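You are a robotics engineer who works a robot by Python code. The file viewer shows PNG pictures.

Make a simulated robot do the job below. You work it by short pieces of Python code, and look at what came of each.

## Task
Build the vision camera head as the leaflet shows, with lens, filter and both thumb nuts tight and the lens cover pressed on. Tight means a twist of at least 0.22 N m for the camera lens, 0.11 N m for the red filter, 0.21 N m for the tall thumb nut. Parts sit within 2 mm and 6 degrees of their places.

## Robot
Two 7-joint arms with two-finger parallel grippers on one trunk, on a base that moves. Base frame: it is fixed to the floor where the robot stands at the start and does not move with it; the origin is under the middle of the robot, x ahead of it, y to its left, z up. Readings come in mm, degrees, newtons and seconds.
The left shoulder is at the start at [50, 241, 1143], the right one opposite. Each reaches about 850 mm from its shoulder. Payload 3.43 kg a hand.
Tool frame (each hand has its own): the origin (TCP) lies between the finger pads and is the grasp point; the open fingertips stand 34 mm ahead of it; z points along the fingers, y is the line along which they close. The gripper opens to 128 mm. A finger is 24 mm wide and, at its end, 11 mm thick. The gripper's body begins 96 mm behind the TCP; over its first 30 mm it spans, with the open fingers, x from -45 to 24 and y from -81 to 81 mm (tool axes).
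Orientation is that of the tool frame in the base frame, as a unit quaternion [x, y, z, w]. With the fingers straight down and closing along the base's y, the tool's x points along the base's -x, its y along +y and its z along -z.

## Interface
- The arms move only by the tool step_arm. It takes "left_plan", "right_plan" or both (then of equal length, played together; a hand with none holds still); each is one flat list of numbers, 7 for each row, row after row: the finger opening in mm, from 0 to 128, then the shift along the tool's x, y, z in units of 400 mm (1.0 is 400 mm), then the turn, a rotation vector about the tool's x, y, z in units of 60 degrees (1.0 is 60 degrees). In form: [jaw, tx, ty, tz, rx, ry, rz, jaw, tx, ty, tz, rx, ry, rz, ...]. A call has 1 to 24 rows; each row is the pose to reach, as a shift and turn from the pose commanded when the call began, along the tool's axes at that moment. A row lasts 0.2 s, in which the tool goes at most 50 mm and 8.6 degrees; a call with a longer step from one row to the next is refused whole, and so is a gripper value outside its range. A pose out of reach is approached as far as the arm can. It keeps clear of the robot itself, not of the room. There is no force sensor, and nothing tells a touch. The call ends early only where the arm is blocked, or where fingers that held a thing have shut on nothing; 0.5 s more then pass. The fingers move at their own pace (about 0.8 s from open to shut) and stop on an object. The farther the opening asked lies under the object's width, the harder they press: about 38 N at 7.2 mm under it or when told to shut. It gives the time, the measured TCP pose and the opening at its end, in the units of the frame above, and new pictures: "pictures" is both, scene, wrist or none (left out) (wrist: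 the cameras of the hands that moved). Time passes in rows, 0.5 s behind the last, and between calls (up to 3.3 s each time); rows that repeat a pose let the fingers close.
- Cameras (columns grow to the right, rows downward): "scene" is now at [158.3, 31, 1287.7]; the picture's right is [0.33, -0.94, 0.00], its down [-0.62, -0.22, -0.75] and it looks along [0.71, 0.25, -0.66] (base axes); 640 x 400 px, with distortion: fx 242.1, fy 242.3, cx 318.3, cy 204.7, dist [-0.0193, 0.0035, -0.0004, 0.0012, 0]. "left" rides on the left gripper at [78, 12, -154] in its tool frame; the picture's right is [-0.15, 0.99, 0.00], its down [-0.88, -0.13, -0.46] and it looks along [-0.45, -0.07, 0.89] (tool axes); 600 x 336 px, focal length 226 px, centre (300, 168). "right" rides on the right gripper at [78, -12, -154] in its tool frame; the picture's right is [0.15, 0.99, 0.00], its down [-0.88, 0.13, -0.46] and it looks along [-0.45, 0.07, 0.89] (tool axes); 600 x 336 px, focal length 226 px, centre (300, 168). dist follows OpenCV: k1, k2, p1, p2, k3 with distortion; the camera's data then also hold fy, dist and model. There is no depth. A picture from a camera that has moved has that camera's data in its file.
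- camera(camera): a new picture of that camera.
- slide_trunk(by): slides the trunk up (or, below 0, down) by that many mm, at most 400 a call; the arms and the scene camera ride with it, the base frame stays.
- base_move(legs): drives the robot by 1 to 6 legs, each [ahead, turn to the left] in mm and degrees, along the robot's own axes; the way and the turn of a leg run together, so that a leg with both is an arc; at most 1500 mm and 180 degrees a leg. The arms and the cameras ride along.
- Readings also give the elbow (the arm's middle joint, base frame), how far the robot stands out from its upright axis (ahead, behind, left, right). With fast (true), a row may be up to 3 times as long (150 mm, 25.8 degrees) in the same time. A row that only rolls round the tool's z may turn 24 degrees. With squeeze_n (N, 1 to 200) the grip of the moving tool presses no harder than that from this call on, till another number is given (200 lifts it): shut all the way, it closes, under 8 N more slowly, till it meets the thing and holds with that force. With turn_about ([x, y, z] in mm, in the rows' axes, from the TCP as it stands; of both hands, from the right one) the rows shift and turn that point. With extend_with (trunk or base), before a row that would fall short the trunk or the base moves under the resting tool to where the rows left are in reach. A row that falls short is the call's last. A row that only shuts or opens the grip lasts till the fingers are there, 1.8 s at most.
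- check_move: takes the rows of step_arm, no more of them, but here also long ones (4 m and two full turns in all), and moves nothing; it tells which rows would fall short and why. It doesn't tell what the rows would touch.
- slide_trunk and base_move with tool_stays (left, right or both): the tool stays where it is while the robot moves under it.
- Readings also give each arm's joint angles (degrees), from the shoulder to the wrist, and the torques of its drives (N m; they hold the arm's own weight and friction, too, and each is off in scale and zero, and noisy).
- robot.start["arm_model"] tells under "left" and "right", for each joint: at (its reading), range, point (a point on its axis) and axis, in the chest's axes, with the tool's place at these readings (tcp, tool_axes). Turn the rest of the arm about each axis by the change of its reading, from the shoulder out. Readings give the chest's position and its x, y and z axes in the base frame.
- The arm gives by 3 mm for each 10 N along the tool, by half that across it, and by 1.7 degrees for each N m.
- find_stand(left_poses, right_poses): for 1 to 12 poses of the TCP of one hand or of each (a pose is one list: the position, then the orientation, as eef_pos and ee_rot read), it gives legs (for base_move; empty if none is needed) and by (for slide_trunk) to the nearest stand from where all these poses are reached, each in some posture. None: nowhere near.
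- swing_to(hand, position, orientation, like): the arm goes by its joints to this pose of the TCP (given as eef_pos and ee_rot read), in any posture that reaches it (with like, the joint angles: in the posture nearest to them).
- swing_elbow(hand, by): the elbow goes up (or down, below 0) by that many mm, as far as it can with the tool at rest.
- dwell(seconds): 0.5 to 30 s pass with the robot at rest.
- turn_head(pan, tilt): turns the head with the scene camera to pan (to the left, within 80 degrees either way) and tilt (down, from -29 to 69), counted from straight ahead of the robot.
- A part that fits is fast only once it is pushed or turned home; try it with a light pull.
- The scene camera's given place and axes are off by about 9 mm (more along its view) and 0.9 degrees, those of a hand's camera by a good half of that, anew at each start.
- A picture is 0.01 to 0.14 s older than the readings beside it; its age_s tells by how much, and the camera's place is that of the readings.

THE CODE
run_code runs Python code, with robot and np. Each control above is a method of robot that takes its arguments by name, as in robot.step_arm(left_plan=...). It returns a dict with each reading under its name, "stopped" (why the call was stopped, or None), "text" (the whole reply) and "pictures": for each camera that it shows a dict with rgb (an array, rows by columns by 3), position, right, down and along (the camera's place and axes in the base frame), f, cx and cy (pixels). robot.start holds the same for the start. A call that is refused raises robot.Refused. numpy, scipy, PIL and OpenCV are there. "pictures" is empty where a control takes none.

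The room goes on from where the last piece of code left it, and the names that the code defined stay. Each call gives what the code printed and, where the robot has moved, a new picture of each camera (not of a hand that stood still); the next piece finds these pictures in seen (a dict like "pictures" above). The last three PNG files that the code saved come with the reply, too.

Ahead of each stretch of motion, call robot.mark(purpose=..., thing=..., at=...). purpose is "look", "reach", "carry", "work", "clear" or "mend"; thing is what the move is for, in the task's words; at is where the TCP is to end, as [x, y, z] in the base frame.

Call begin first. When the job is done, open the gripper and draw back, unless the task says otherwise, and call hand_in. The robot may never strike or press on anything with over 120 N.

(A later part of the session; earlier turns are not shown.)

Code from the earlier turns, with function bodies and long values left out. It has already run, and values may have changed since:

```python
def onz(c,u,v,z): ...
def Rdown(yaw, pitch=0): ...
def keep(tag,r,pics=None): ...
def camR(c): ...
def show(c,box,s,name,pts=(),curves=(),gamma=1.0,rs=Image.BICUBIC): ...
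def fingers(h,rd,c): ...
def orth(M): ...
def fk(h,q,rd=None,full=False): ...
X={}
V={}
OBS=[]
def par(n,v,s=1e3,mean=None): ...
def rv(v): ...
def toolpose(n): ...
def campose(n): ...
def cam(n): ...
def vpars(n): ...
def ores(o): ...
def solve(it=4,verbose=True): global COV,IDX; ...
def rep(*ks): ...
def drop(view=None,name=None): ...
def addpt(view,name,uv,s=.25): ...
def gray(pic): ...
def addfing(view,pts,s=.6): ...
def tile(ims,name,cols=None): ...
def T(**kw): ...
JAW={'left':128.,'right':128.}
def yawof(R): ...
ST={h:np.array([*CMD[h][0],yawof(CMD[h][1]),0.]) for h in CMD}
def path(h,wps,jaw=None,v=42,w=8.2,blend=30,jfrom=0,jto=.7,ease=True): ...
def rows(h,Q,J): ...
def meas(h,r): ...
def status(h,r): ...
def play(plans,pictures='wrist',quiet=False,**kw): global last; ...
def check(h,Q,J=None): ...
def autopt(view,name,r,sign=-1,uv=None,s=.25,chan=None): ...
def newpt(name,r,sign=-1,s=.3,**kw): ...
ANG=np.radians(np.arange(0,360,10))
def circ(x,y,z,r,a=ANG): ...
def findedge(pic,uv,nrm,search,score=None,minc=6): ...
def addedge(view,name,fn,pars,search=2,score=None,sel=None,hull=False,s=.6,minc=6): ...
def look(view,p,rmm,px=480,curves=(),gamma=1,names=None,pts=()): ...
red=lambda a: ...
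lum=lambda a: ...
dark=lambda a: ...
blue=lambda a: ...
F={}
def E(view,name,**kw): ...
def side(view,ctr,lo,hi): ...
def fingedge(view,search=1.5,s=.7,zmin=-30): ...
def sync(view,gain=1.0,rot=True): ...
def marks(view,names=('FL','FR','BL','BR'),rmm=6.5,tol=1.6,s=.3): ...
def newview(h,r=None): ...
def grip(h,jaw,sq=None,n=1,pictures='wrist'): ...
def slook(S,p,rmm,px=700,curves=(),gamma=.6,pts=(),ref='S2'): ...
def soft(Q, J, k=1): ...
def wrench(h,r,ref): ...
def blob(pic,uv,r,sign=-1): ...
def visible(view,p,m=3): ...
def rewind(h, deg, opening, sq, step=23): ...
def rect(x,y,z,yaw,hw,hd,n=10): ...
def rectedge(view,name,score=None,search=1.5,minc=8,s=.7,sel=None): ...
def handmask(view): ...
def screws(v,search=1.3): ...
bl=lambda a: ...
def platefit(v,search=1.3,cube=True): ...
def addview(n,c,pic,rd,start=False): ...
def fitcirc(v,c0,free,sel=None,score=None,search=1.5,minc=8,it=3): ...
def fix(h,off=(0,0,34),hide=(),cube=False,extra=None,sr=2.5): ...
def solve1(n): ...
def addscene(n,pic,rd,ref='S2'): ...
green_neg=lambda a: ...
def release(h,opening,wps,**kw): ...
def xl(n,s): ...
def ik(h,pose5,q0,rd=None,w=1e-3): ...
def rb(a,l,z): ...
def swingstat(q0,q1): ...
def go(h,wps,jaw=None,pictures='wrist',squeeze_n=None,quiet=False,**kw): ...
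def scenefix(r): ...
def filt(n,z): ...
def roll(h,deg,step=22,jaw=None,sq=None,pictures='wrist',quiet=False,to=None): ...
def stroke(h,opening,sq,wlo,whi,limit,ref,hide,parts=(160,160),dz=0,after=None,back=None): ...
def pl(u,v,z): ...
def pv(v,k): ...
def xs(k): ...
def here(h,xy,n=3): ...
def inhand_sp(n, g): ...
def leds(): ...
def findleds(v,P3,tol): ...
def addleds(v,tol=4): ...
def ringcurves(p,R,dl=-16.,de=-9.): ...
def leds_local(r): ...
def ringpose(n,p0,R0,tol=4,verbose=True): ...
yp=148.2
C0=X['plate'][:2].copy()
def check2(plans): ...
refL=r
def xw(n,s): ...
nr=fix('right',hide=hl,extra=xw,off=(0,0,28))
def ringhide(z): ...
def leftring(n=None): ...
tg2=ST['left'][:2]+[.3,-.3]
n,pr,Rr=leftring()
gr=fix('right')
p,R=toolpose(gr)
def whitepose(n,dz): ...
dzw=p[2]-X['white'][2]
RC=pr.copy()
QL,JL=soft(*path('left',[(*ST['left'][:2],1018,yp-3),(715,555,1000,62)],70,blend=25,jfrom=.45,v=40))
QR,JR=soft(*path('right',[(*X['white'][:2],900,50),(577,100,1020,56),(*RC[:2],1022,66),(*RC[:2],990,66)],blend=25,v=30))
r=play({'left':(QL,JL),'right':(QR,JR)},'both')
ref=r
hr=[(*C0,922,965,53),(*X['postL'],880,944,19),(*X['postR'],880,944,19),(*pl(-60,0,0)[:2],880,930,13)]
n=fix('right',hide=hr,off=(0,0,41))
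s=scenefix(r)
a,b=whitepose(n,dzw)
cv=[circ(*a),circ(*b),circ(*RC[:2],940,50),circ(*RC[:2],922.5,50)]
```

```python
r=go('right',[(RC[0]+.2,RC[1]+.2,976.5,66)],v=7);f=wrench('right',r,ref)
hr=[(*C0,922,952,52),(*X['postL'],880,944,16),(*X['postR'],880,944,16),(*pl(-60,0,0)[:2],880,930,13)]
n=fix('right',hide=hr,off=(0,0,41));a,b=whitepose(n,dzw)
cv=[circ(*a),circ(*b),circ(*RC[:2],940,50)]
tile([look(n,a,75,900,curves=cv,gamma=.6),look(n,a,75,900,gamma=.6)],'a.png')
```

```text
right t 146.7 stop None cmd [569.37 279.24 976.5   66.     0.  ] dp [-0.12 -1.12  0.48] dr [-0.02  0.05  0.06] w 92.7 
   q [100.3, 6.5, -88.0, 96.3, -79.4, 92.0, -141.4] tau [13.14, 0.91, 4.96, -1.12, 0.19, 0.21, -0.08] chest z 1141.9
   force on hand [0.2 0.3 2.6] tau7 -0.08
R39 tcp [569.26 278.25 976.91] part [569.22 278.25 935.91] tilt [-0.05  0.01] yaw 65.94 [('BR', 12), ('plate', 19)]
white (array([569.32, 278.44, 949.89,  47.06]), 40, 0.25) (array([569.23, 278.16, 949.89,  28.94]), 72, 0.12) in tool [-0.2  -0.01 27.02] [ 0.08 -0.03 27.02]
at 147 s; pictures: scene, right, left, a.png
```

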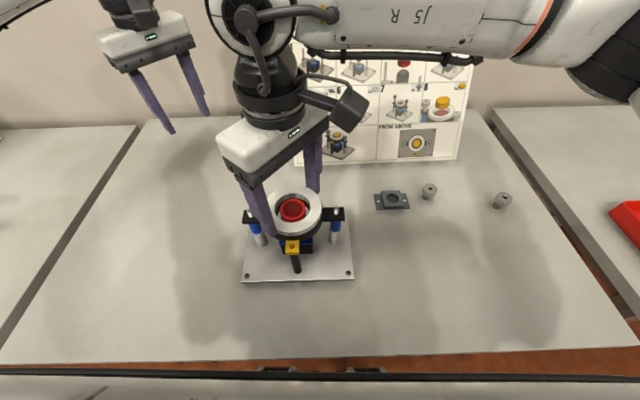

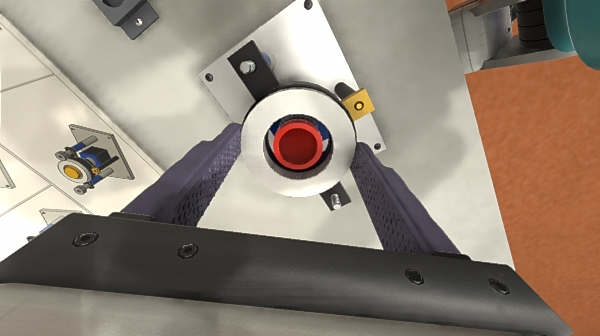

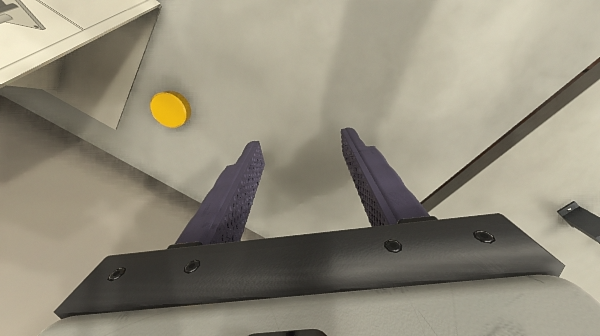

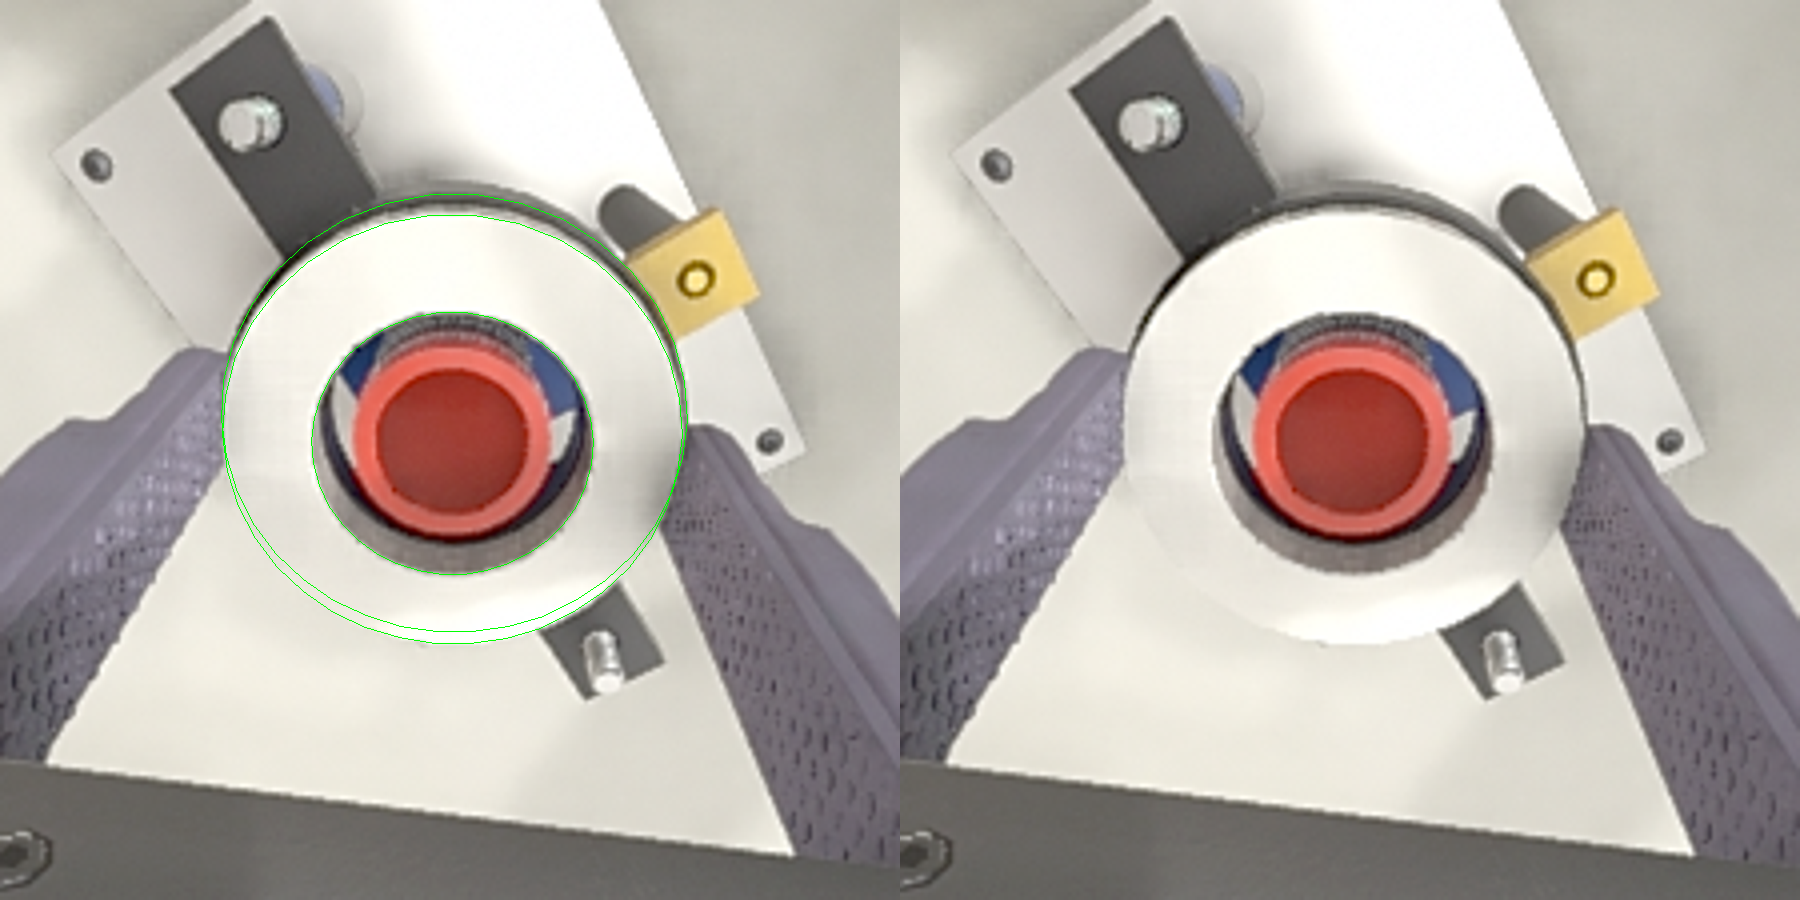

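```python
par('n1',[755.5,29.8]);par('n2',onz(cam('R30'),236.5,7.5,853.5)[:2]);par('nut',[853.5,15,4.3])
for k in('n1','n2'):
    F[k]=((lambda k=k:circ(*X[k],*X['nut'][:2])),[k,'nut']);F[k+'o']=((lambda k=k:circ(*X[k],X['nut'][0],X['nut'][2],ANG[::2])),[k,'nut'])
for v in V: drop(v,'n1h');drop(v,'n2h')
for sr in(2.5,1.5,1.2):
    for k,vs in(('n1',('R2','R3','R30','R31','R29','R33','L21')),('n2',('R30','R29','R1'))):
        for v in vs:
            E(v,k+'o',score=dark,search=sr,minc=25,s=.8)
            if v in('R30','R31'): E(v,k,score=lum,search=sr,minc=15)
    solve(1,False)
rep('n1','n2','nut')
def nutc(xy,zt): return [circ(*xy,zt,15),circ(*xy,zt,4.3),circ(*xy,zt-12,15),circ(*xy,zt-33.5,8.5)]
tile([look(v,[*X[k],840],30,450,curves=nutc(X[k],X['nut'][0])) for k,v in(('n1','R2'),('n1','R30'),('n1','R31'),('n1','R29'),('n1','L21'),('n1','R37'),('n2','R30'),('n2','R29'),('n2','S1'),('n2','S3'),('n2','R1'),('n1','R28'))],'a.png',4)
par('cov',[*onz(cam('L34'),168,109,836)[:2],836,23]);par('cov2',[820],5)
F['cov']=(lambda:np.vstack([circ(*X['cov']),circ(*X['cov'][:2],X['cov2'][0],X['cov'][3])]),['cov','cov2'])
yel=lambda a:-a[...,2]
VC=('L34','L11','L14','L18','L6','S2','S3','S1','L29','R8')
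for sr in(3.5,2,1.2):
    for v in VC: E(v,'cov',hull=True,score=yel,search=sr,minc=15)
    solve(1,False)
rep('cov','cov2')
tile([look(v,X['cov'][:3]-[0,0,8],35,450,curves=np.split(F['cov'][0](),2)) for v in('L34','L11','L6','S3')]+[look(v,X['cov'][:3]-[0,0,8],35,450) for v in('L34','L11','L6','S3')],'b.png',4)
```

```text
n1 [755.77  29.73] +- [0.22 0.2 ]
n2 [ 769.75 -125.59] +- [0.33 0.33]
nut [852.99  15.11   4.44] +- [0.55 0.05 0.06]
cov [861.35 444.2  834.82  23.69] +- [0.53 0.29 0.71 0.13]
cov2 [818.9] +- [0.7]
at 147 s; pictures: a.png, b.png
```

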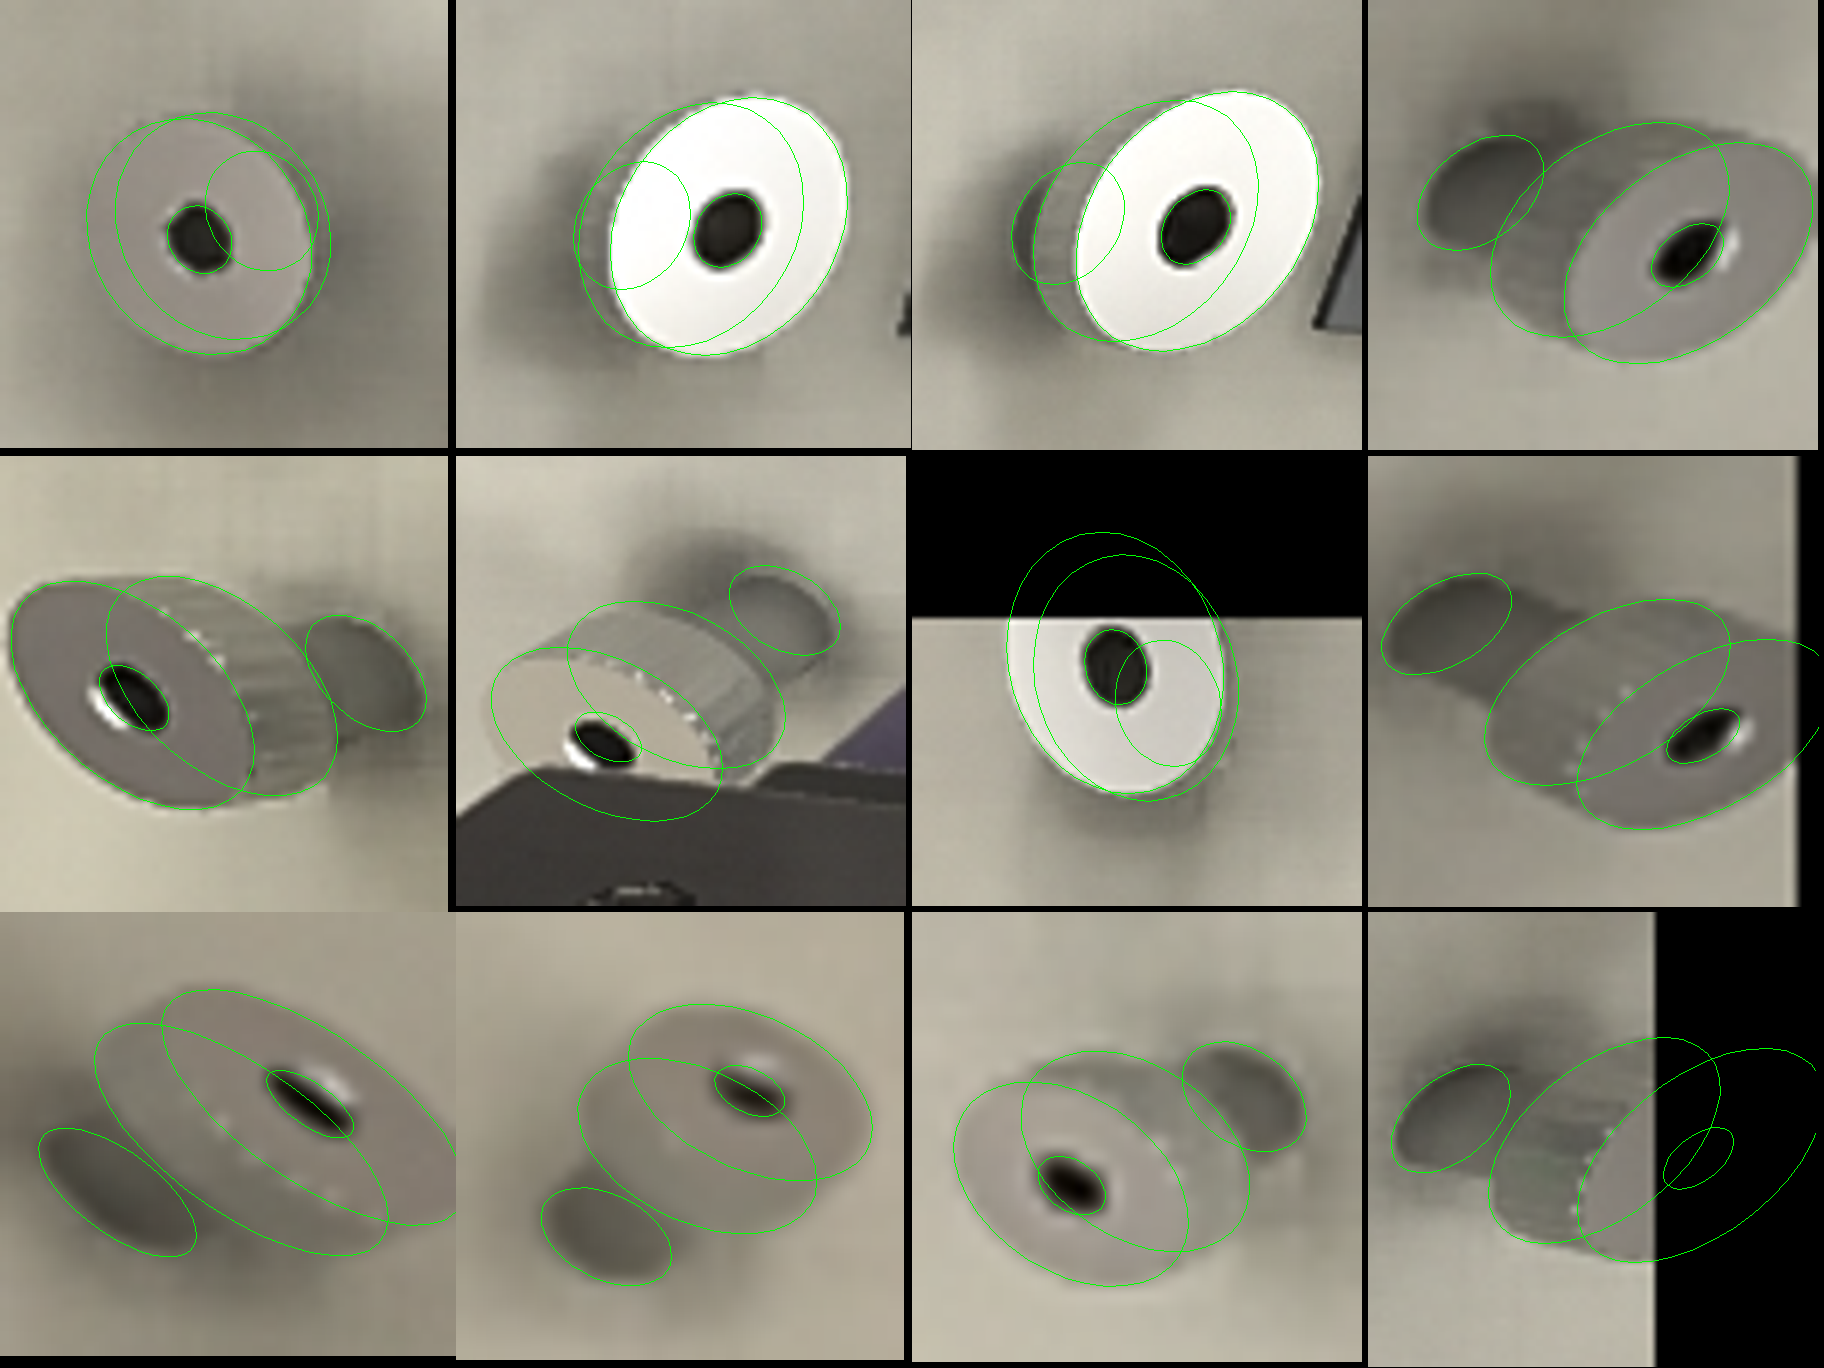

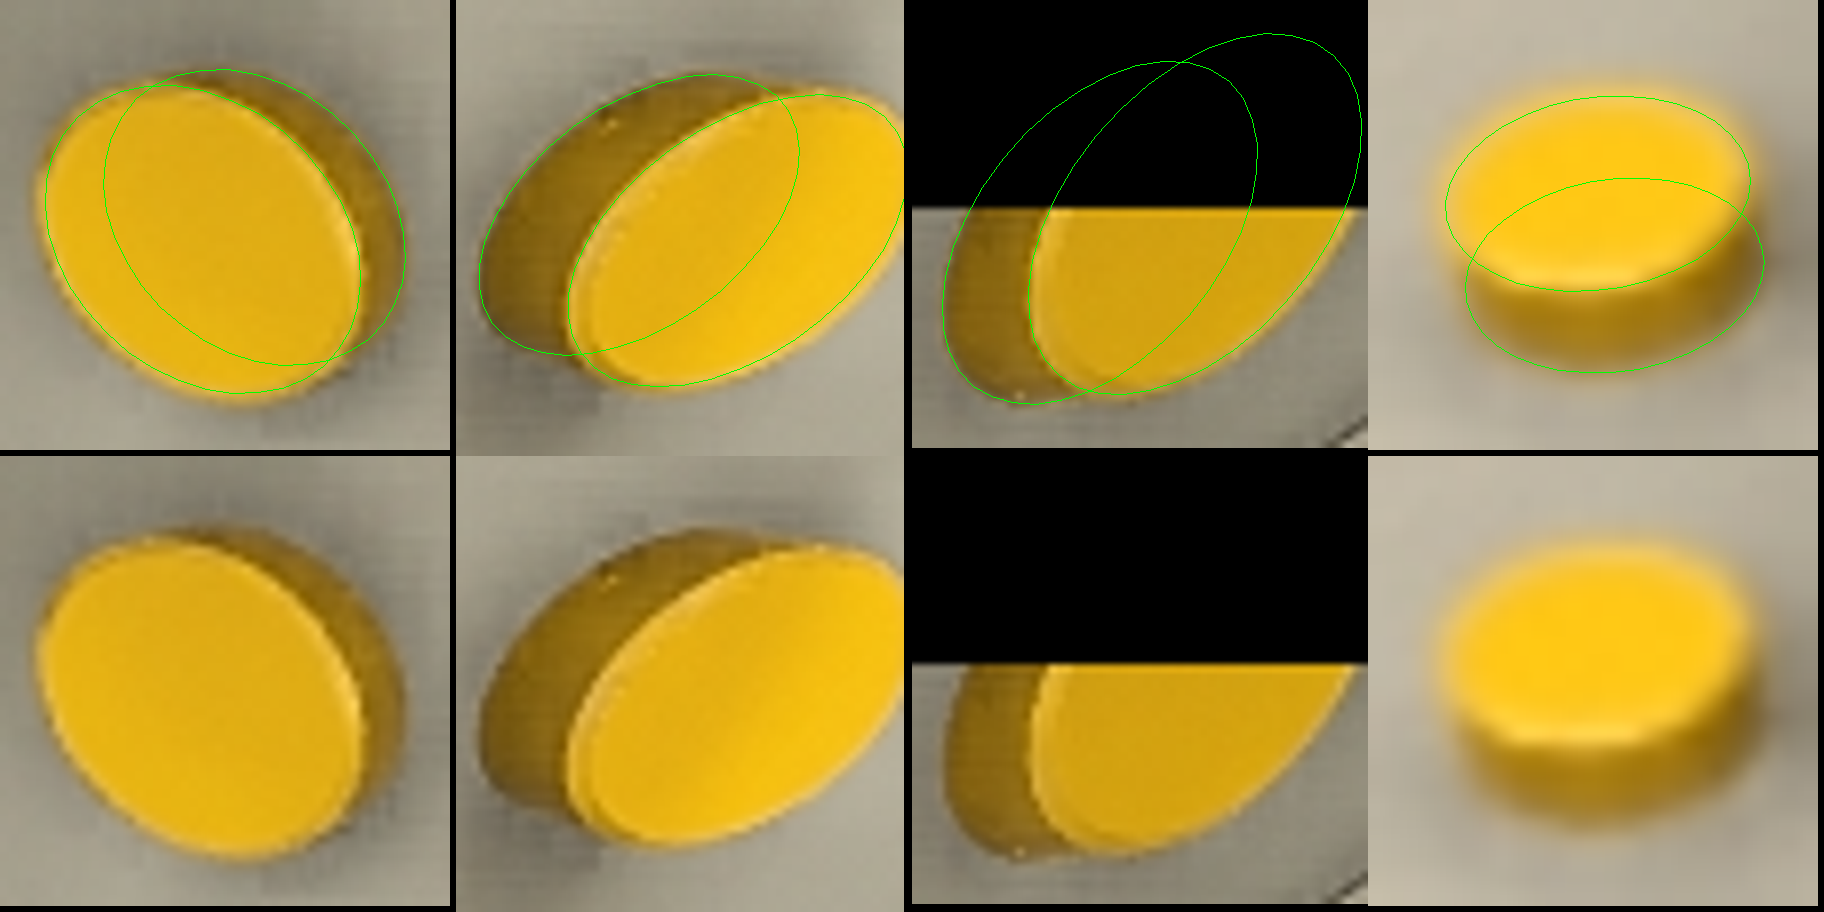

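```python
robot.mark(purpose='clear',thing='white diffuser ring',at=[*RC[:2],1020])
r=grip('right',106);n=fix('right',hide=hr);p,R=toolpose(n);a,b=whitepose(n,p[2]-949.9)
print('height',fitcirc(n,[*RC[:2],949.9,28.94],[0,1,2],None,dark,2,10))
robot.mark(purpose='reach',thing='thumb nut',at=[*X['n1'],878])
r=go('right',[(*RC[:2],1030,66),(*X['n1'],985,40),(*X['n1'],879,40)],46,blend=30,jfrom=.2,v=40)
def xn(k):
    def f(n,s): E(n,k+'o',score=dark,search=s+.5,minc=25,s=.6)
    return f
n=fix('right',hide=hr,extra=xn('n1'),off=(0,0,26));print(X['n1'])
```

```text
right t 147.5 stop None cmd [569.37 279.24 976.5   66.     0.  ] dp [-1.19 -0.61 -0.92] dr [-0.1   0.05  0.16] w 105.9 
   q [100.2, 6.5, -88.2, 96.4, -79.5, 91.9, -141.3] tau [13.35, 1.81, 6.14, -1.05, 0.06, 0.13, -0.03] chest z 1141.8
R40 tcp [568.72 278.24 975.65] part [568.73 278.16 941.65] tilt [ 0.02 -0.15] yaw 65.95 [('BR', 12), ('plate', 18)]
white (array([569.05, 278.39, 949.9 ,  47.06]), 34, 0.23) (array([568.94, 278.26, 949.9 ,  28.94]), 72, 0.13) in tool [-0.33 -0.2  25.75] [-0.17 -0.16 25.75]
height (array([568.93, 278.24, 949.95,  28.94]), 72, 0.13)
right t 150.8 stop None cmd [755.8   29.74 879.    40.     0.  ] dp [-1.92 -0.53 -1.14] dr [-0.09 -0.13  0.11] w 53.9 
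   q [89.5, 47.0, -94.5, 95.4, -90.9, 85.3, -157.1] tau [13.83, 0.08, 6.14, -0.32, 0.13, 0.23, -0.12] chest z 1141.8
R41 tcp [753.81  29.36 877.79] part [753.87  29.31 851.79] tilt [ 0.13 -0.11] yaw 39.86 [('BR', 12), ('plate', 6), ('n1o', 18)]
[755.8   29.74]
at 151 s; pictures: scene, right
```

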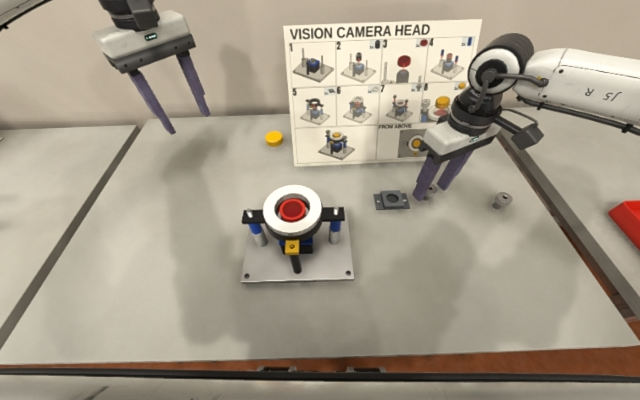

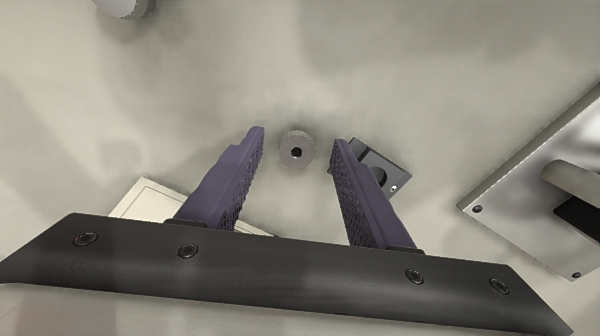

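```python
def grab(h,n,xyz,sq,gain=.75,k=3):
    sync(n,gain);Q=np.repeat(ST[h][None],k,0);Q[:,:3]=xyz
    return play({h:(Q,np.r_[JAW[h],np.zeros(k-1)])},'wrist',squeeze_n=sq)
r=grab('right',n,(*X['n1'],877.8),22);assert 27<r['right_width']<32
gr=fix('right',hide=hr);dzn=toolpose(gr)[0][2]-X['nut'][0]
def nutpose(n,dz):
    p,R=toolpose(n);a=fitcirc(n,[*p[:2],p[2]-dz,4.44],[0,1],None,dark,2.5,20);b=fitcirc(n,[*a[0][:3],15.1],[0,1],side(n,p,.4,1),None,1.5,8)
    t=R.T@(a[0][:3]-p);print('   nut',a[0][:3],a[1:],'in tool',t,'by rim',R.T@(b[0][:3]-p),b[1:]);return a[0],t
nutpose(gr,dzn)
robot.mark(purpose='carry',thing='thumb nut',at=[*X['postL'],1000])
Q,J=path('right',[(*X['n1'],920,40),(700,150,1035,60),(*X['postL'],1038,86),(*X['postL'],1010,86)],blend=30,v=40)
Q2=np.vstack([Q[::2]]+[[*X['postL'],990,y,0] for y in np.linspace(86,-234,9)]);print(check('right',Q2))
r=go('right',[(*X['n1'],920,40),(700,150,1035,60),(*X['postL'],1038,86),(*X['postL'],1010,86)],blend=25,v=40,pictures='both');ref=r
n=fix('right',hide=hr,off=(0,0,58));s=scenefix(r);a,t=nutpose(n,dzn);print(X['postL'])
cv=nutc(a[:2],a[2])+[F['ptopL'][0]()]
tile([look(n,a,60,900,curves=cv+[circ(*RC[:2],950,47),circ(*RC[:2],950,29)],gamma=.7),look(s,a[:3]-[0,0,25],50,900,curves=cv,gamma=.7)],'a.png')
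```

```text
right t 152.7 stop None cmd [755.8   29.74 877.8   40.     0.  ] dp [0.27 0.38 1.72] dr [0.14 0.11 0.09] w 28.6 
   q [89.5, 46.8, -94.3, 94.8, -90.6, 85.4, -157.6] tau [13.83, 1.03, 6.46, -0.13, 0.09, 0.05, -0.09] chest z 1141.8
R42 tcp [756.19  29.7  878.97] part [756.16  29.72 844.97] tilt [-0.06  0.04] yaw 40.04 [('BR', 12), ('plate', 7)]
   nut [756.87  29.99 852.98] (72, 0.24) in tool [-0.72 -0.24 25.99] by rim [-0.95 -0.18 25.99] (26, 0.19)
every row is in reach
right t 156.0 stop None cmd [ 548.88  347.55 1010.     86.      0.  ] dp [ 1.48 -0.83  1.12] dr [0.37 0.29 0.12] w 28.6 
   q [103.2, -6.7, -85.0, 80.9, -77.3, 95.0, -162.8] tau [13.13, 2.65, 5.9, -0.87, 0.04, 0.1, -0.06] chest z 1142.5
R43 tcp [ 550.03  346.81 1011.27] part [549.69 347.2  953.28] tilt [-0.34  0.39] yaw 85.89 [('FL', 12), ('plate', 12)]
   nut [549.97 347.84 985.29] (72, 0.25) in tool [-0.86 -0.03 25.99] by rim [-1.01  0.05 25.99] (25, 0.11)
[548.88 347.55]
at 156 s; pictures: scene, right, a.png
```

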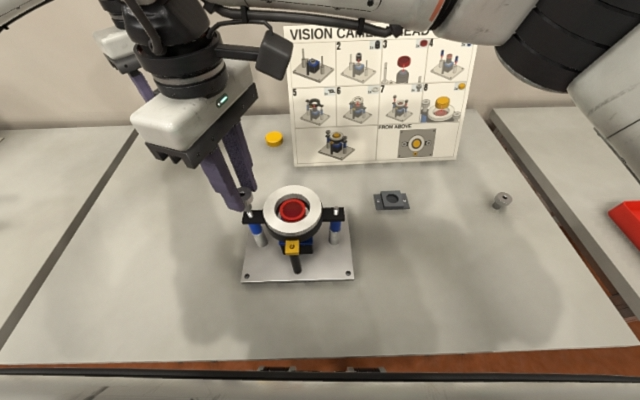

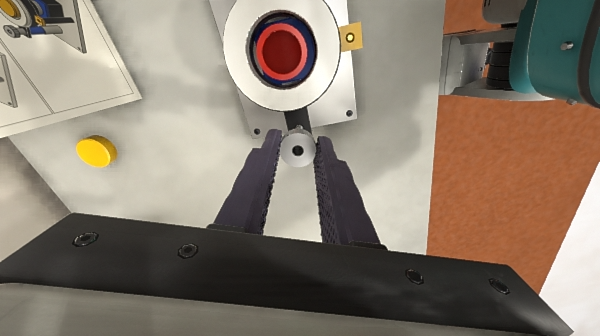

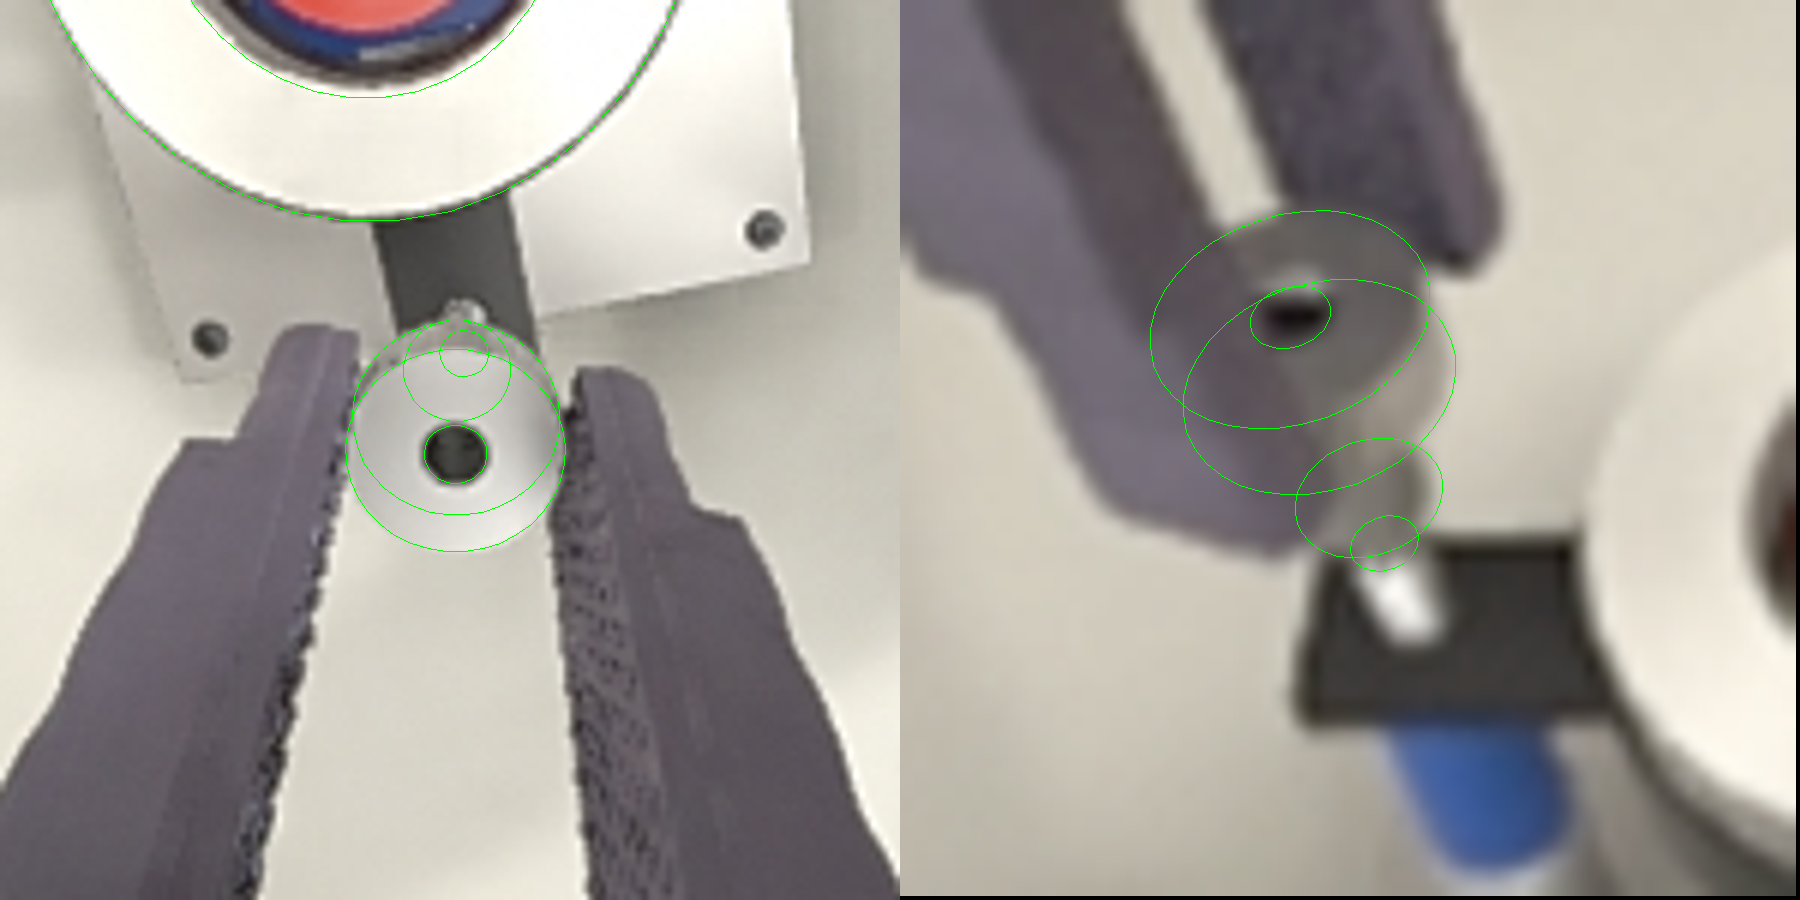

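```python
E(n,'BL',score=dark,search=1.5,minc=25,s=.5);solve1(n);print(toolpose(n)[0])
sync(n,.8);off=np.array([-.8,0,59]);tg=X['postL']-(Rdown(86).as_matrix()@off)[:2]
r=go('right',[(*tg,1007,86),(*tg,1000.5,86)],v=5,blend=2);f=wrench('right',r,ref)
def xb(n,s):
    for k in('FL','FR','BL','BR'):
        if not any(o['view']==n and o['name']==k for o in OBS) and visible(n,X[k],0) and E(n,k,score=dark,search=s,minc=30,s=.5)<7: drop(n,k)
n=fix('right',hide=hr,off=off,extra=xb);a,t=nutpose(n,dzn);print(X['postL'])
```

```text
[ 550.    346.84 1011.24]
right t 157.1 stop None cmd [ 548.82  346.75 1000.5    86.      0.  ] dp [ 0.46 -0.06  0.25] dr [-0.24  0.2   0.1 ] w 28.6 
   q [102.4, -7.0, -86.0, 81.2, -78.0, 94.5, -162.5] tau [13.37, 2.6, 5.87, -0.83, 0.0, 0.04, -0.02] chest z 1142.5
   force on hand [-0.1 -0.2 -0.1] tau7 -0.02
R44 tcp [ 549.39  346.75 1000.73] part [549.26 347.31 941.73] tilt [-0.18 -0.23] yaw 86.01 [('FL', 12), ('plate', 12)]
   nut [549.4  347.48 974.75] (72, 0.24) in tool [-0.84 -0.03 25.98] by rim [-0.93 -0.07 25.98] (24, 0.11)
[548.88 347.55]
at 157 s; pictures: scene, right
```

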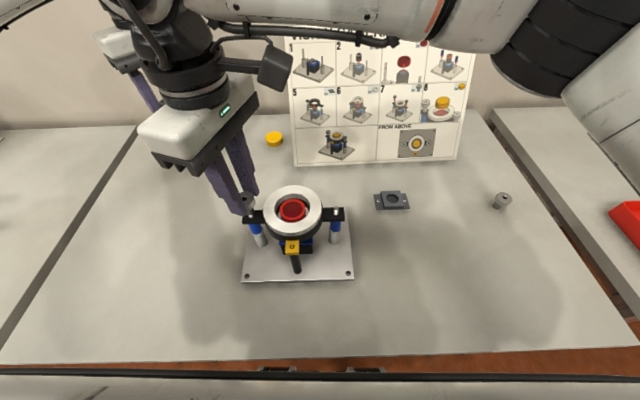

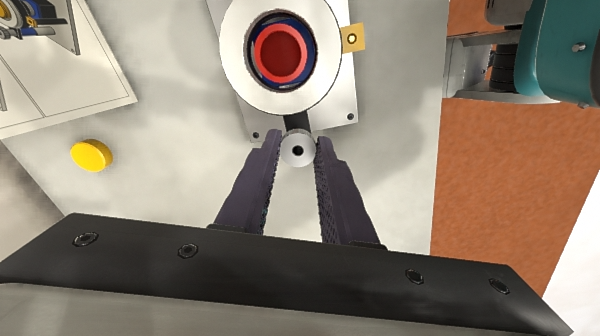

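```python
for z in(996.5,993,989.5):
    r=play({'right':(np.array([[*tg,z,86,0]]),np.zeros(1))});f=wrench('right',r,ref);n=fix('right',hide=hr,off=off,extra=xb);a,t=nutpose(n,dzn)
    if f[2]>3.5 or toolpose(n)[0][2]-z>2: break
```

```text
right t 157.8 stop None cmd [548.82 346.75 996.5   86.     0.  ] dp [-0.07 -1.45  1.2 ] dr [-0.12 -0.3   0.17] w 28.6 
   q [102.2, -6.9, -86.3, 81.8, -78.5, 94.0, -162.1] tau [13.83, 2.64, 5.62, -0.94, -0.1, 0.06, -0.03] chest z 1142.5
   force on hand [-0.6 -0.1 -0.2] tau7 -0.03
R45 tcp [548.47 345.91 997.85] part [548.77 346.68 938.85] tilt [ 0.24 -0.03] yaw 85.74 [('FL', 12), ('plate', 11)]
   nut [548.68 346.74 971.87] (72, 0.25) in tool [-0.85 -0.04 25.99] by rim [-0.98 -0.13 25.99] (25, 0.11)
right t 158.4 stop None cmd [548.82 346.75 993.    86.     0.  ] dp [-0.27 -0.07  1.63] dr [-0.1   0.01  0.23] w 28.6 
   q [101.8, -6.9, -86.5, 81.8, -78.7, 93.7, -162.3] tau [13.53, 3.5, 5.55, -1.13, -0.67, 0.34, 0.0] chest z 1142.5
   force on hand [-2.1  0.3  0. ] tau7 0.0
R46 tcp [548.91 346.75 994.56] part [549.01 347.46 935.56] tilt [ 0.04 -0.09] yaw 86.02 [('FL', 12), ('plate', 11)]
   nut [549.03 347.44 968.58] (72, 0.24) in tool [-0.74 -0.05 25.98] by rim [-0.87 -0.09 25.98] (23, 0.13)
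right t 158.8 stop None cmd [548.82 346.75 989.5   86.     0.  ] dp [ 0.08 -0.38  5.27] dr [ 0.12 -0.09  0.21] w 28.6 
   q [101.7, -6.8, -86.5, 81.9, -78.8, 93.6, -162.2] tau [11.09, 3.01, 3.35, -0.91, -0.6, 0.3, -0.07] chest z 1143.5
   force on hand [-2.1  0.1  7.3] tau7 -0.07
R47 tcp [548.9  346.33 994.73] part [549.05 347.24 935.73] tilt [0.09 0.11] yaw 86.02 [('FL', 12), ('plate', 11)]
   nut [549.06 347.08 968.74] (72, 0.25) in tool [-0.71 -0.07 25.99] by rim [-0.9  -0.06 25.99] (24, 0.12)
at 159 s; pictures: scene, right
```

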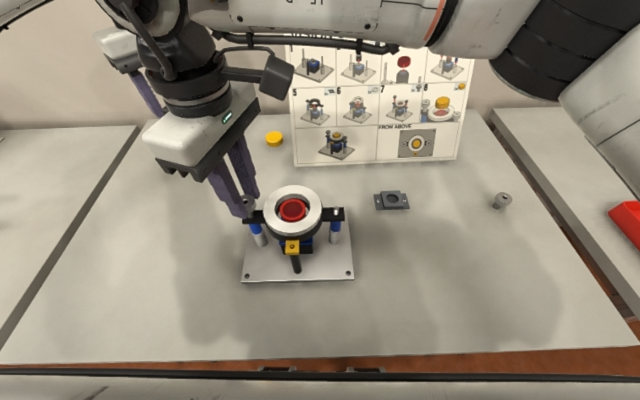

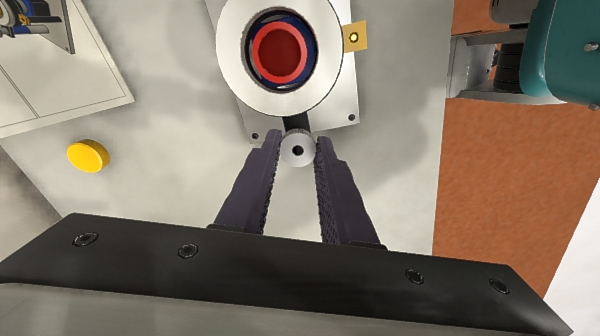

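```python
robot.mark(purpose='work',thing='thumb nut',at=[*X['postL'],988])
r=roll('right',-322,to=(548.9,347.3,990.5));wrench('right',r,ref);n=fix('right',hide=hr,off=off,extra=xb);a,t=nutpose(n,dzn)
```

```text
right t 162.4 stop None cmd [ 548.9  347.3  990.5 -236.     0. ] dp [ 0.53 -0.53  2.16] dr [-0.13 -0.27  0.02] w 28.6 
   q [129.8, -12.6, -116.3, 81.9, -42.7, 68.2, 145.8] tau [11.91, 5.67, 1.96, -3.75, -0.36, 0.48, 0.0] chest z 1142.4
   force on hand [-6.9  0.8  1.9] tau7 0.0
R48 tcp [549.11 347.24 992.8 ] part [548.89 347.83 933.8 ] tilt [ 0.24 -0.06] yaw 125.06 [('BL', 12), ('plate', 9)]
   nut [548.83 347.92 966.81] (72, 0.25) in tool [-0.81 -0.09 25.98] by rim [-1.02 -0.14 25.98] (28, 0.13)
at 162 s; pictures: scene, right
```

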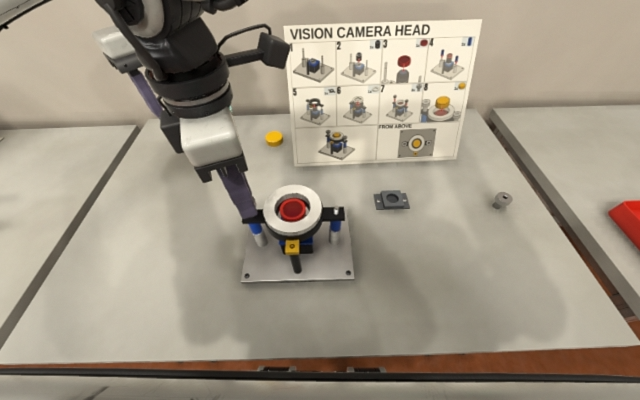

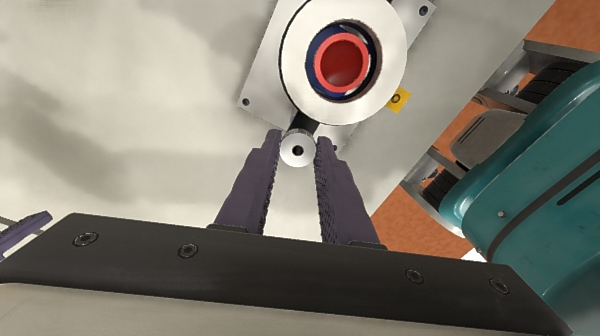

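```python
def nutstroke(parts,zmin=986.3):
    h='right';r=rewind(h,sum(parts),40,22);ns=[fix(h,hide=hr,extra=xb)]
    assert 27<r['right_width']<32
    for d in parts:
        to=ST[h][:3].copy();to[2]=max(zmin,to[2]-d/360*1.7)
        r=roll(h,-d,to=to);ns.append(fix(h,hide=hr,extra=xb));tw=r['right_joint torques'][6]+.03;print('   TWIST %.2f'%tw)
        if tw>.25: return True,ns
    return False,ns
def nutz(n,xy):
    a=fitcirc(n,[*xy,toolpose(n)[0][2]-26,4.44],[2],None,dark,2.5,20);print('   nut top',a[0][2].round(2),a[1:])
for parts in((161,161),(161,161)):
    tight,ns=nutstroke(parts)
    for k in ns: nutz(k,X['postL'])
    if tight: break
print(tight)
```

```text
right t 167.8 stop None cmd [548.9 347.3 990.5  86.    0. ] dp [-0.75  1.14 -0.2 ] dr [-0.31  0.19  0.31] w 29.0 
   q [100.1, -7.3, -85.4, 81.3, -80.3, 94.9, -162.3] tau [14.22, 2.87, 5.18, -1.6, -0.36, 0.69, -0.1] chest z 1143.3
R49 tcp [548.87 348.72 990.22] part [548.81 348.56 956.22] tilt [-0.09 -0.27] yaw 86.12 [('FL', 12), ('plate', 12)]
right t 169.9 stop None cmd [548.9  347.3  989.74 -75.     0.  ] dp [ 0.97 -1.16 -0.21] dr [-0.21  0.03  0.34] w 29.0 
   q [110.6, -7.3, -96.5, 81.8, -68.3, 84.5, -3.9] tau [13.64, 3.92, 4.48, -2.27, -0.09, 0.81, 0.01] chest z 1143.1
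R50 tcp [549.54 347.09 989.54] part [549.5  347.04 955.54] tilt [-0.07 -0.08] yaw -73.96 [('FL', 12), ('BL', 12), ('plate', 9)]
   TWIST 0.04
right t 172.0 stop None cmd [ 548.9   347.3   988.98 -236.      0.  ] dp [ 0.32 -0.45 -0.16] dr [0.13 0.01 0.29] w 29.0 
   q [127.6, -11.8, -114.6, 82.2, -45.6, 68.8, 147.2] tau [11.7, 5.93, 2.22, -3.38, -0.11, 1.35, 0.02] chest z 1143.4
R51 tcp [548.95 347.34 989.16] part [548.93 347.44 955.16] tilt [-0.04  0.18] yaw 124.59 [('BL', 12), ('plate', 13), ('FR', 8)]
   TWIST 0.05
   nut top 968.05 (72, 0.25)
   nut top 965.69 (72, 0.37)
   nut top 964.05 (72, 0.25)
right t 177.4 stop None cmd [548.9  347.3  988.98  86.     0.  ] dp [-0.58 -0.71  0.75] dr [-0.1  -0.06 -0.02] w 29.1 
   q [100.4, -7.0, -85.7, 81.9, -80.1, 94.5, -161.7] tau [12.93, 1.75, 6.17, -1.24, 0.01, 0.3, -0.07] chest z 1141.8
R52 tcp [548.78 346.65 989.61] part [548.86 346.59 955.61] tilt [ 0.13 -0.09] yaw 85.86 [('FL', 12), ('plate', 10)]
right t 179.7 stop None cmd [548.9  347.3  988.22 -75.     0.  ] dp [0.39 0.87 0.23] dr [0.07 0.04 0.01] w 29.1 
   q [109.5, -7.2, -95.3, 81.8, -69.7, 85.3, -3.1] tau [13.88, 4.01, 4.23, -1.62, 0.0, 1.21, 0.02] chest z 1141.7
R53 tcp [549.09 348.07 988.46] part [549.05 348.11 954.46] tilt [-0.07  0.06] yaw -75.00 [('FL', 12), ('BL', 12), ('plate', 8)]
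   TWIST 0.05
right t 181.8 stop None cmd [ 548.9   347.3   987.46 -236.      0.  ] dp [ 0.54 -0.93  0.3 ] dr [-0.13  0.05  0.15] w 29.1 
   q [126.9, -11.8, -114.2, 81.8, -46.4, 69.6, 147.6] tau [12.49, 5.02, 3.94, -3.68, 0.05, 0.09, 0.02] chest z 1143.9
R54 tcp [549.4  346.71 987.99] part [549.37 346.66 953.99] tilt [-0.05 -0.08] yaw 124.49 [('FR', 10), ('BL', 12), ('plate', 11)]
   TWIST 0.05
   nut top 966.21 (72, 0.13)
   nut top 965.51 (72, 0.37)
   nut top 964.27 (72, 0.25)
False
at 182 s; pictures: scene, right
```

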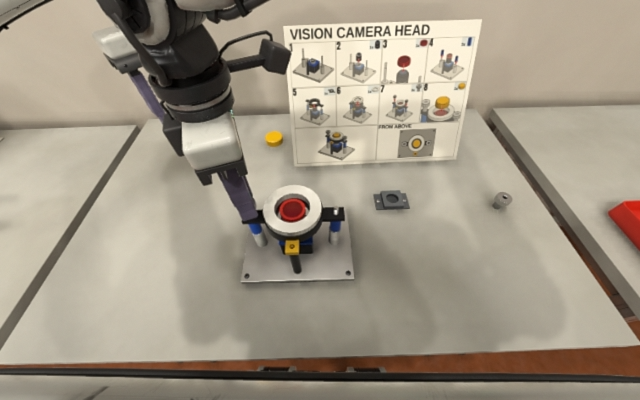

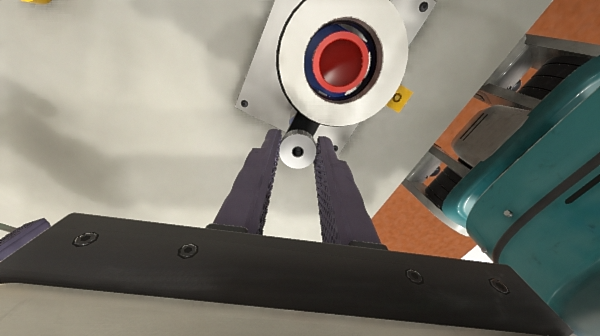

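```python
for parts in((108,107,107),(108,107,107)):
    tight,ns=nutstroke(parts,987)
    for k in ns: nutz(k,X['postL'])
    if tight: break
print(tight)
```

```text
right t 187.3 stop None cmd [548.9  347.3  987.46  86.     0.  ] dp [ 0.13 -0.11  1.45] dr [-0.13 -0.03  0.05] w 29.0 
   q [100.7, -7.0, -86.1, 82.0, -79.9, 94.2, -161.8] tau [13.32, 3.21, 5.62, -0.59, 0.04, 0.63, -0.03] chest z 1143.5
R55 tcp [549.   347.01 988.86] part [549.02 346.91 954.86] tilt [ 0.03 -0.16] yaw 85.94 [('FL', 12), ('plate', 11)]
right t 188.9 stop None cmd [548.9 347.3 987.  -22.    0. ] dp [-0.22  0.67  1.19] dr [0.07 0.08 0.45] w 29.0 
   q [105.1, -6.8, -90.9, 82.1, -74.7, 89.3, -55.2] tau [12.55, 3.66, 3.38, -1.28, -0.17, 0.97, 0.0] chest z 1143.6
R56 tcp [548.87 347.74 988.36] part [548.83 347.75 954.36] tilt [-0.06  0.01] yaw -20.41 [('FL', 12), ('FR', 12), ('plate', 14)]
   TWIST 0.03
right t 190.4 stop None cmd [ 548.9  347.3  987.  -129.     0. ] dp [0.86 0.93 1.82] dr [ 0.13 -0.    0.35] w 29.0 
   q [113.9, -7.7, -100.4, 82.0, -64.4, 80.7, 48.7] tau [12.76, 3.9, 3.63, -1.74, 0.02, 0.91, -0.01] chest z 1144.3
R57 tcp [549.6  348.01 988.61] part [549.58 348.09 954.61] tilt [-0.04  0.13] yaw -127.40 [('BL', 12), ('BR', 12), ('plate', 13)]
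   TWIST 0.02
right t 192.0 stop None cmd [ 548.9  347.3  987.  -236.     0. ] dp [ 0.32 -0.11  1.21] dr [-0.06 -0.03  0.09] w 29.0 
   q [126.7, -11.6, -114.0, 81.9, -46.8, 69.6, 147.8] tau [12.78, 5.93, 3.34, -3.93, -0.46, -0.16, 0.03] chest z 1143.5
R58 tcp [549.17 347.12 987.9 ] part [549.18 347.09 953.9 ] tilt [ 0.02 -0.05] yaw 124.05 [('BL', 12), ('plate', 13), ('FR', 8)]
   TWIST 0.06
   nut top 964.72 (72, 0.23)
   nut top 964.99 (72, 0.26)
   nut top 964.11 (72, 0.37)
   nut top 964.37 (72, 0.25)
right t 197.6 stop None cmd [548.9 347.3 987.   86.    0. ] dp [-0.87 -0.94  0.24] dr [-0.07 -0.11  0.26] w 29.0 
   q [99.4, -7.0, -85.2, 82.2, -81.3, 94.8, -161.7] tau [14.24, 1.89, 5.76, -1.48, -0.58, 0.17, -0.09] chest z 1143.6
R59 tcp [548.48 346.94 987.22] part [548.58 346.94 953.22] tilt [0.16 0.01] yaw 85.98 [('FL', 12), ('plate', 10)]
right t 199.2 stop None cmd [548.9 347.3 987.  -22.    0. ] dp [-0.5   0.62  0.25] dr [0.05 0.06 0.11] w 29.1 
   q [104.6, -6.8, -90.8, 82.0, -75.2, 89.4, -54.9] tau [13.55, 4.33, 3.97, -1.3, -0.34, 0.98, -0.01] chest z 1143.7
R60 tcp [548.53 347.89 987.22] part [548.5  347.92 953.22] tilt [-0.05  0.05] yaw -20.94 [('FL', 12), ('FR', 12), ('plate', 14)]
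   TWIST 0.02
right t 200.8 stop None cmd [ 548.9  347.3  987.  -129.     0. ] dp [ 0.25 -0.54  0.34] dr [-0.19 -0.07  0.43] w 29.3 
   q [112.8, -7.6, -99.4, 82.2, -65.8, 81.7, 49.3] tau [13.68, 4.49, 4.74, -2.44, -0.4, 0.18, 0.13] chest z 1143.9
R61 tcp [548.47 346.73 987.05] part [548.44 346.63 953.05] tilt [-0.05 -0.16] yaw -128.62 [('BL', 12), ('BR', 12), ('plate', 13)]
   TWIST 0.16
right t 203.0 stop None cmd [ 548.9  347.3  987.  -236.     0. ] dp [ 1.33 -1.58 -0.21] dr [-0.18 -0.05  0.44] w 29.3 
   q [125.4, -11.1, -112.6, 82.0, -48.9, 70.7, 148.6] tau [12.96, 5.36, 5.43, -4.78, 0.12, -0.29, -0.07] chest z 1143.1
R62 tcp [549.81 346.35 986.66] part [549.81 346.31 952.66] tilt [-0.   -0.06] yaw 124.22 [('FR', 10), ('BL', 12), ('plate', 9)]
   TWIST -0.04
   nut top 963.05 (72, 0.25)
   nut top 963.03 (72, 0.25)
   nut top 964.18 (72, 0.25)
   nut top 962.77 (72, 0.25)
False
at 203 s; pictures: scene
```

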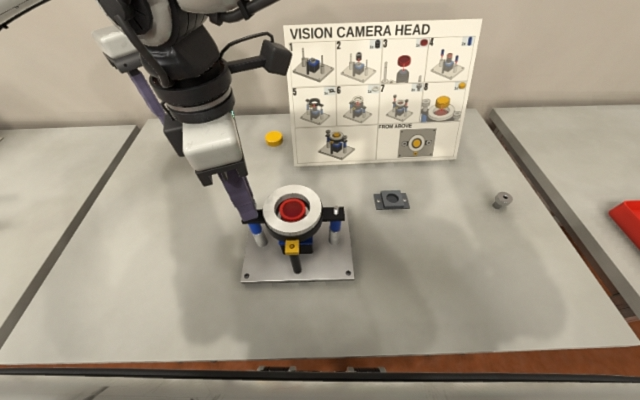

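```python
ns=['R60','R61','R62']
for k in range(4):
    r=roll('right',-4);ns.append(fix('right',hide=hr,extra=xb));tw=r['right_joint torques'][6]+.03;print('   TWIST %.2f'%tw)
    if tw>.3: break
tile([show(V[k]['pic'],(270,115,326,175),8,None,gamma=.8) for k in ns],'a.png',4)
```

```text
right t 203.7 stop None cmd [ 548.9  347.3  987.  -240.     0. ] dp [-0.46 -0.78 -0.92] dr [-0.32  0.01  0.57] w 29.3 
   q [125.9, -11.5, -113.2, 81.8, -48.0, 70.4, 152.1] tau [13.28, 5.36, 4.79, -4.68, 0.26, 0.05, 0.13] chest z 1143.1
R63 tcp [548.95 347.1  986.34] part [549.   346.96 952.34] tilt [ 0.08 -0.25] yaw 120.57 [('BL', 12), ('plate', 10)]
   TWIST 0.16
right t 204.2 stop None cmd [ 548.9  347.3  987.  -244.     0. ] dp [-0.51 -0.4  -0.88] dr [-0.26  0.02  0.76] w 29.3 
   q [126.4, -11.8, -113.7, 81.7, -47.2, 70.0, 155.5] tau [13.53, 5.86, 4.33, -4.64, 0.14, -0.03, 0.16] chest z 1143.1
R64 tcp [548.65 347.31 986.37] part [548.68 347.2  952.37] tilt [ 0.04 -0.19] yaw 118.06 [('BL', 12), ('plate', 12), ('FL', 7)]
   TWIST 0.19
right t 205.1 stop None cmd [ 548.9  347.3  987.  -248.     0. ] dp [ 0.19 -0.76 -0.48] dr [-0.2  -0.03  0.36] w 28.7 
   q [127.1, -11.8, -114.3, 82.0, -46.3, 69.4, 159.5] tau [12.57, 6.17, 3.96, -4.12, 0.01, 0.54, 0.04] chest z 1143.1
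R65 tcp [549.02 347.1  986.74] part [549.03 347.03 952.74] tilt [ 0.02 -0.12] yaw 112.10 [('FL', 12), ('BL', 12), ('plate', 12)]
   TWIST 0.07
right t 205.7 stop None cmd [ 548.9  347.3  987.  -252.     0. ] dp [-0.39 -1.37 -0.13] dr [-0.05  0.01  0.31] w 29.0 
   q [127.7, -11.8, -114.9, 82.3, -45.6, 68.8, 163.0] tau [13.64, 5.95, 3.62, -4.19, 0.03, 0.43, 0.16] chest z 1143.1
R66 tcp [549.11 346.2  986.86] part [549.16 346.19 952.86] tilt [ 0.09 -0.01] yaw 108.63 [('FL', 12), ('BL', 12), ('plate', 10)]
   TWIST 0.19
at 206 s; pictures: scene, right, a.png
```

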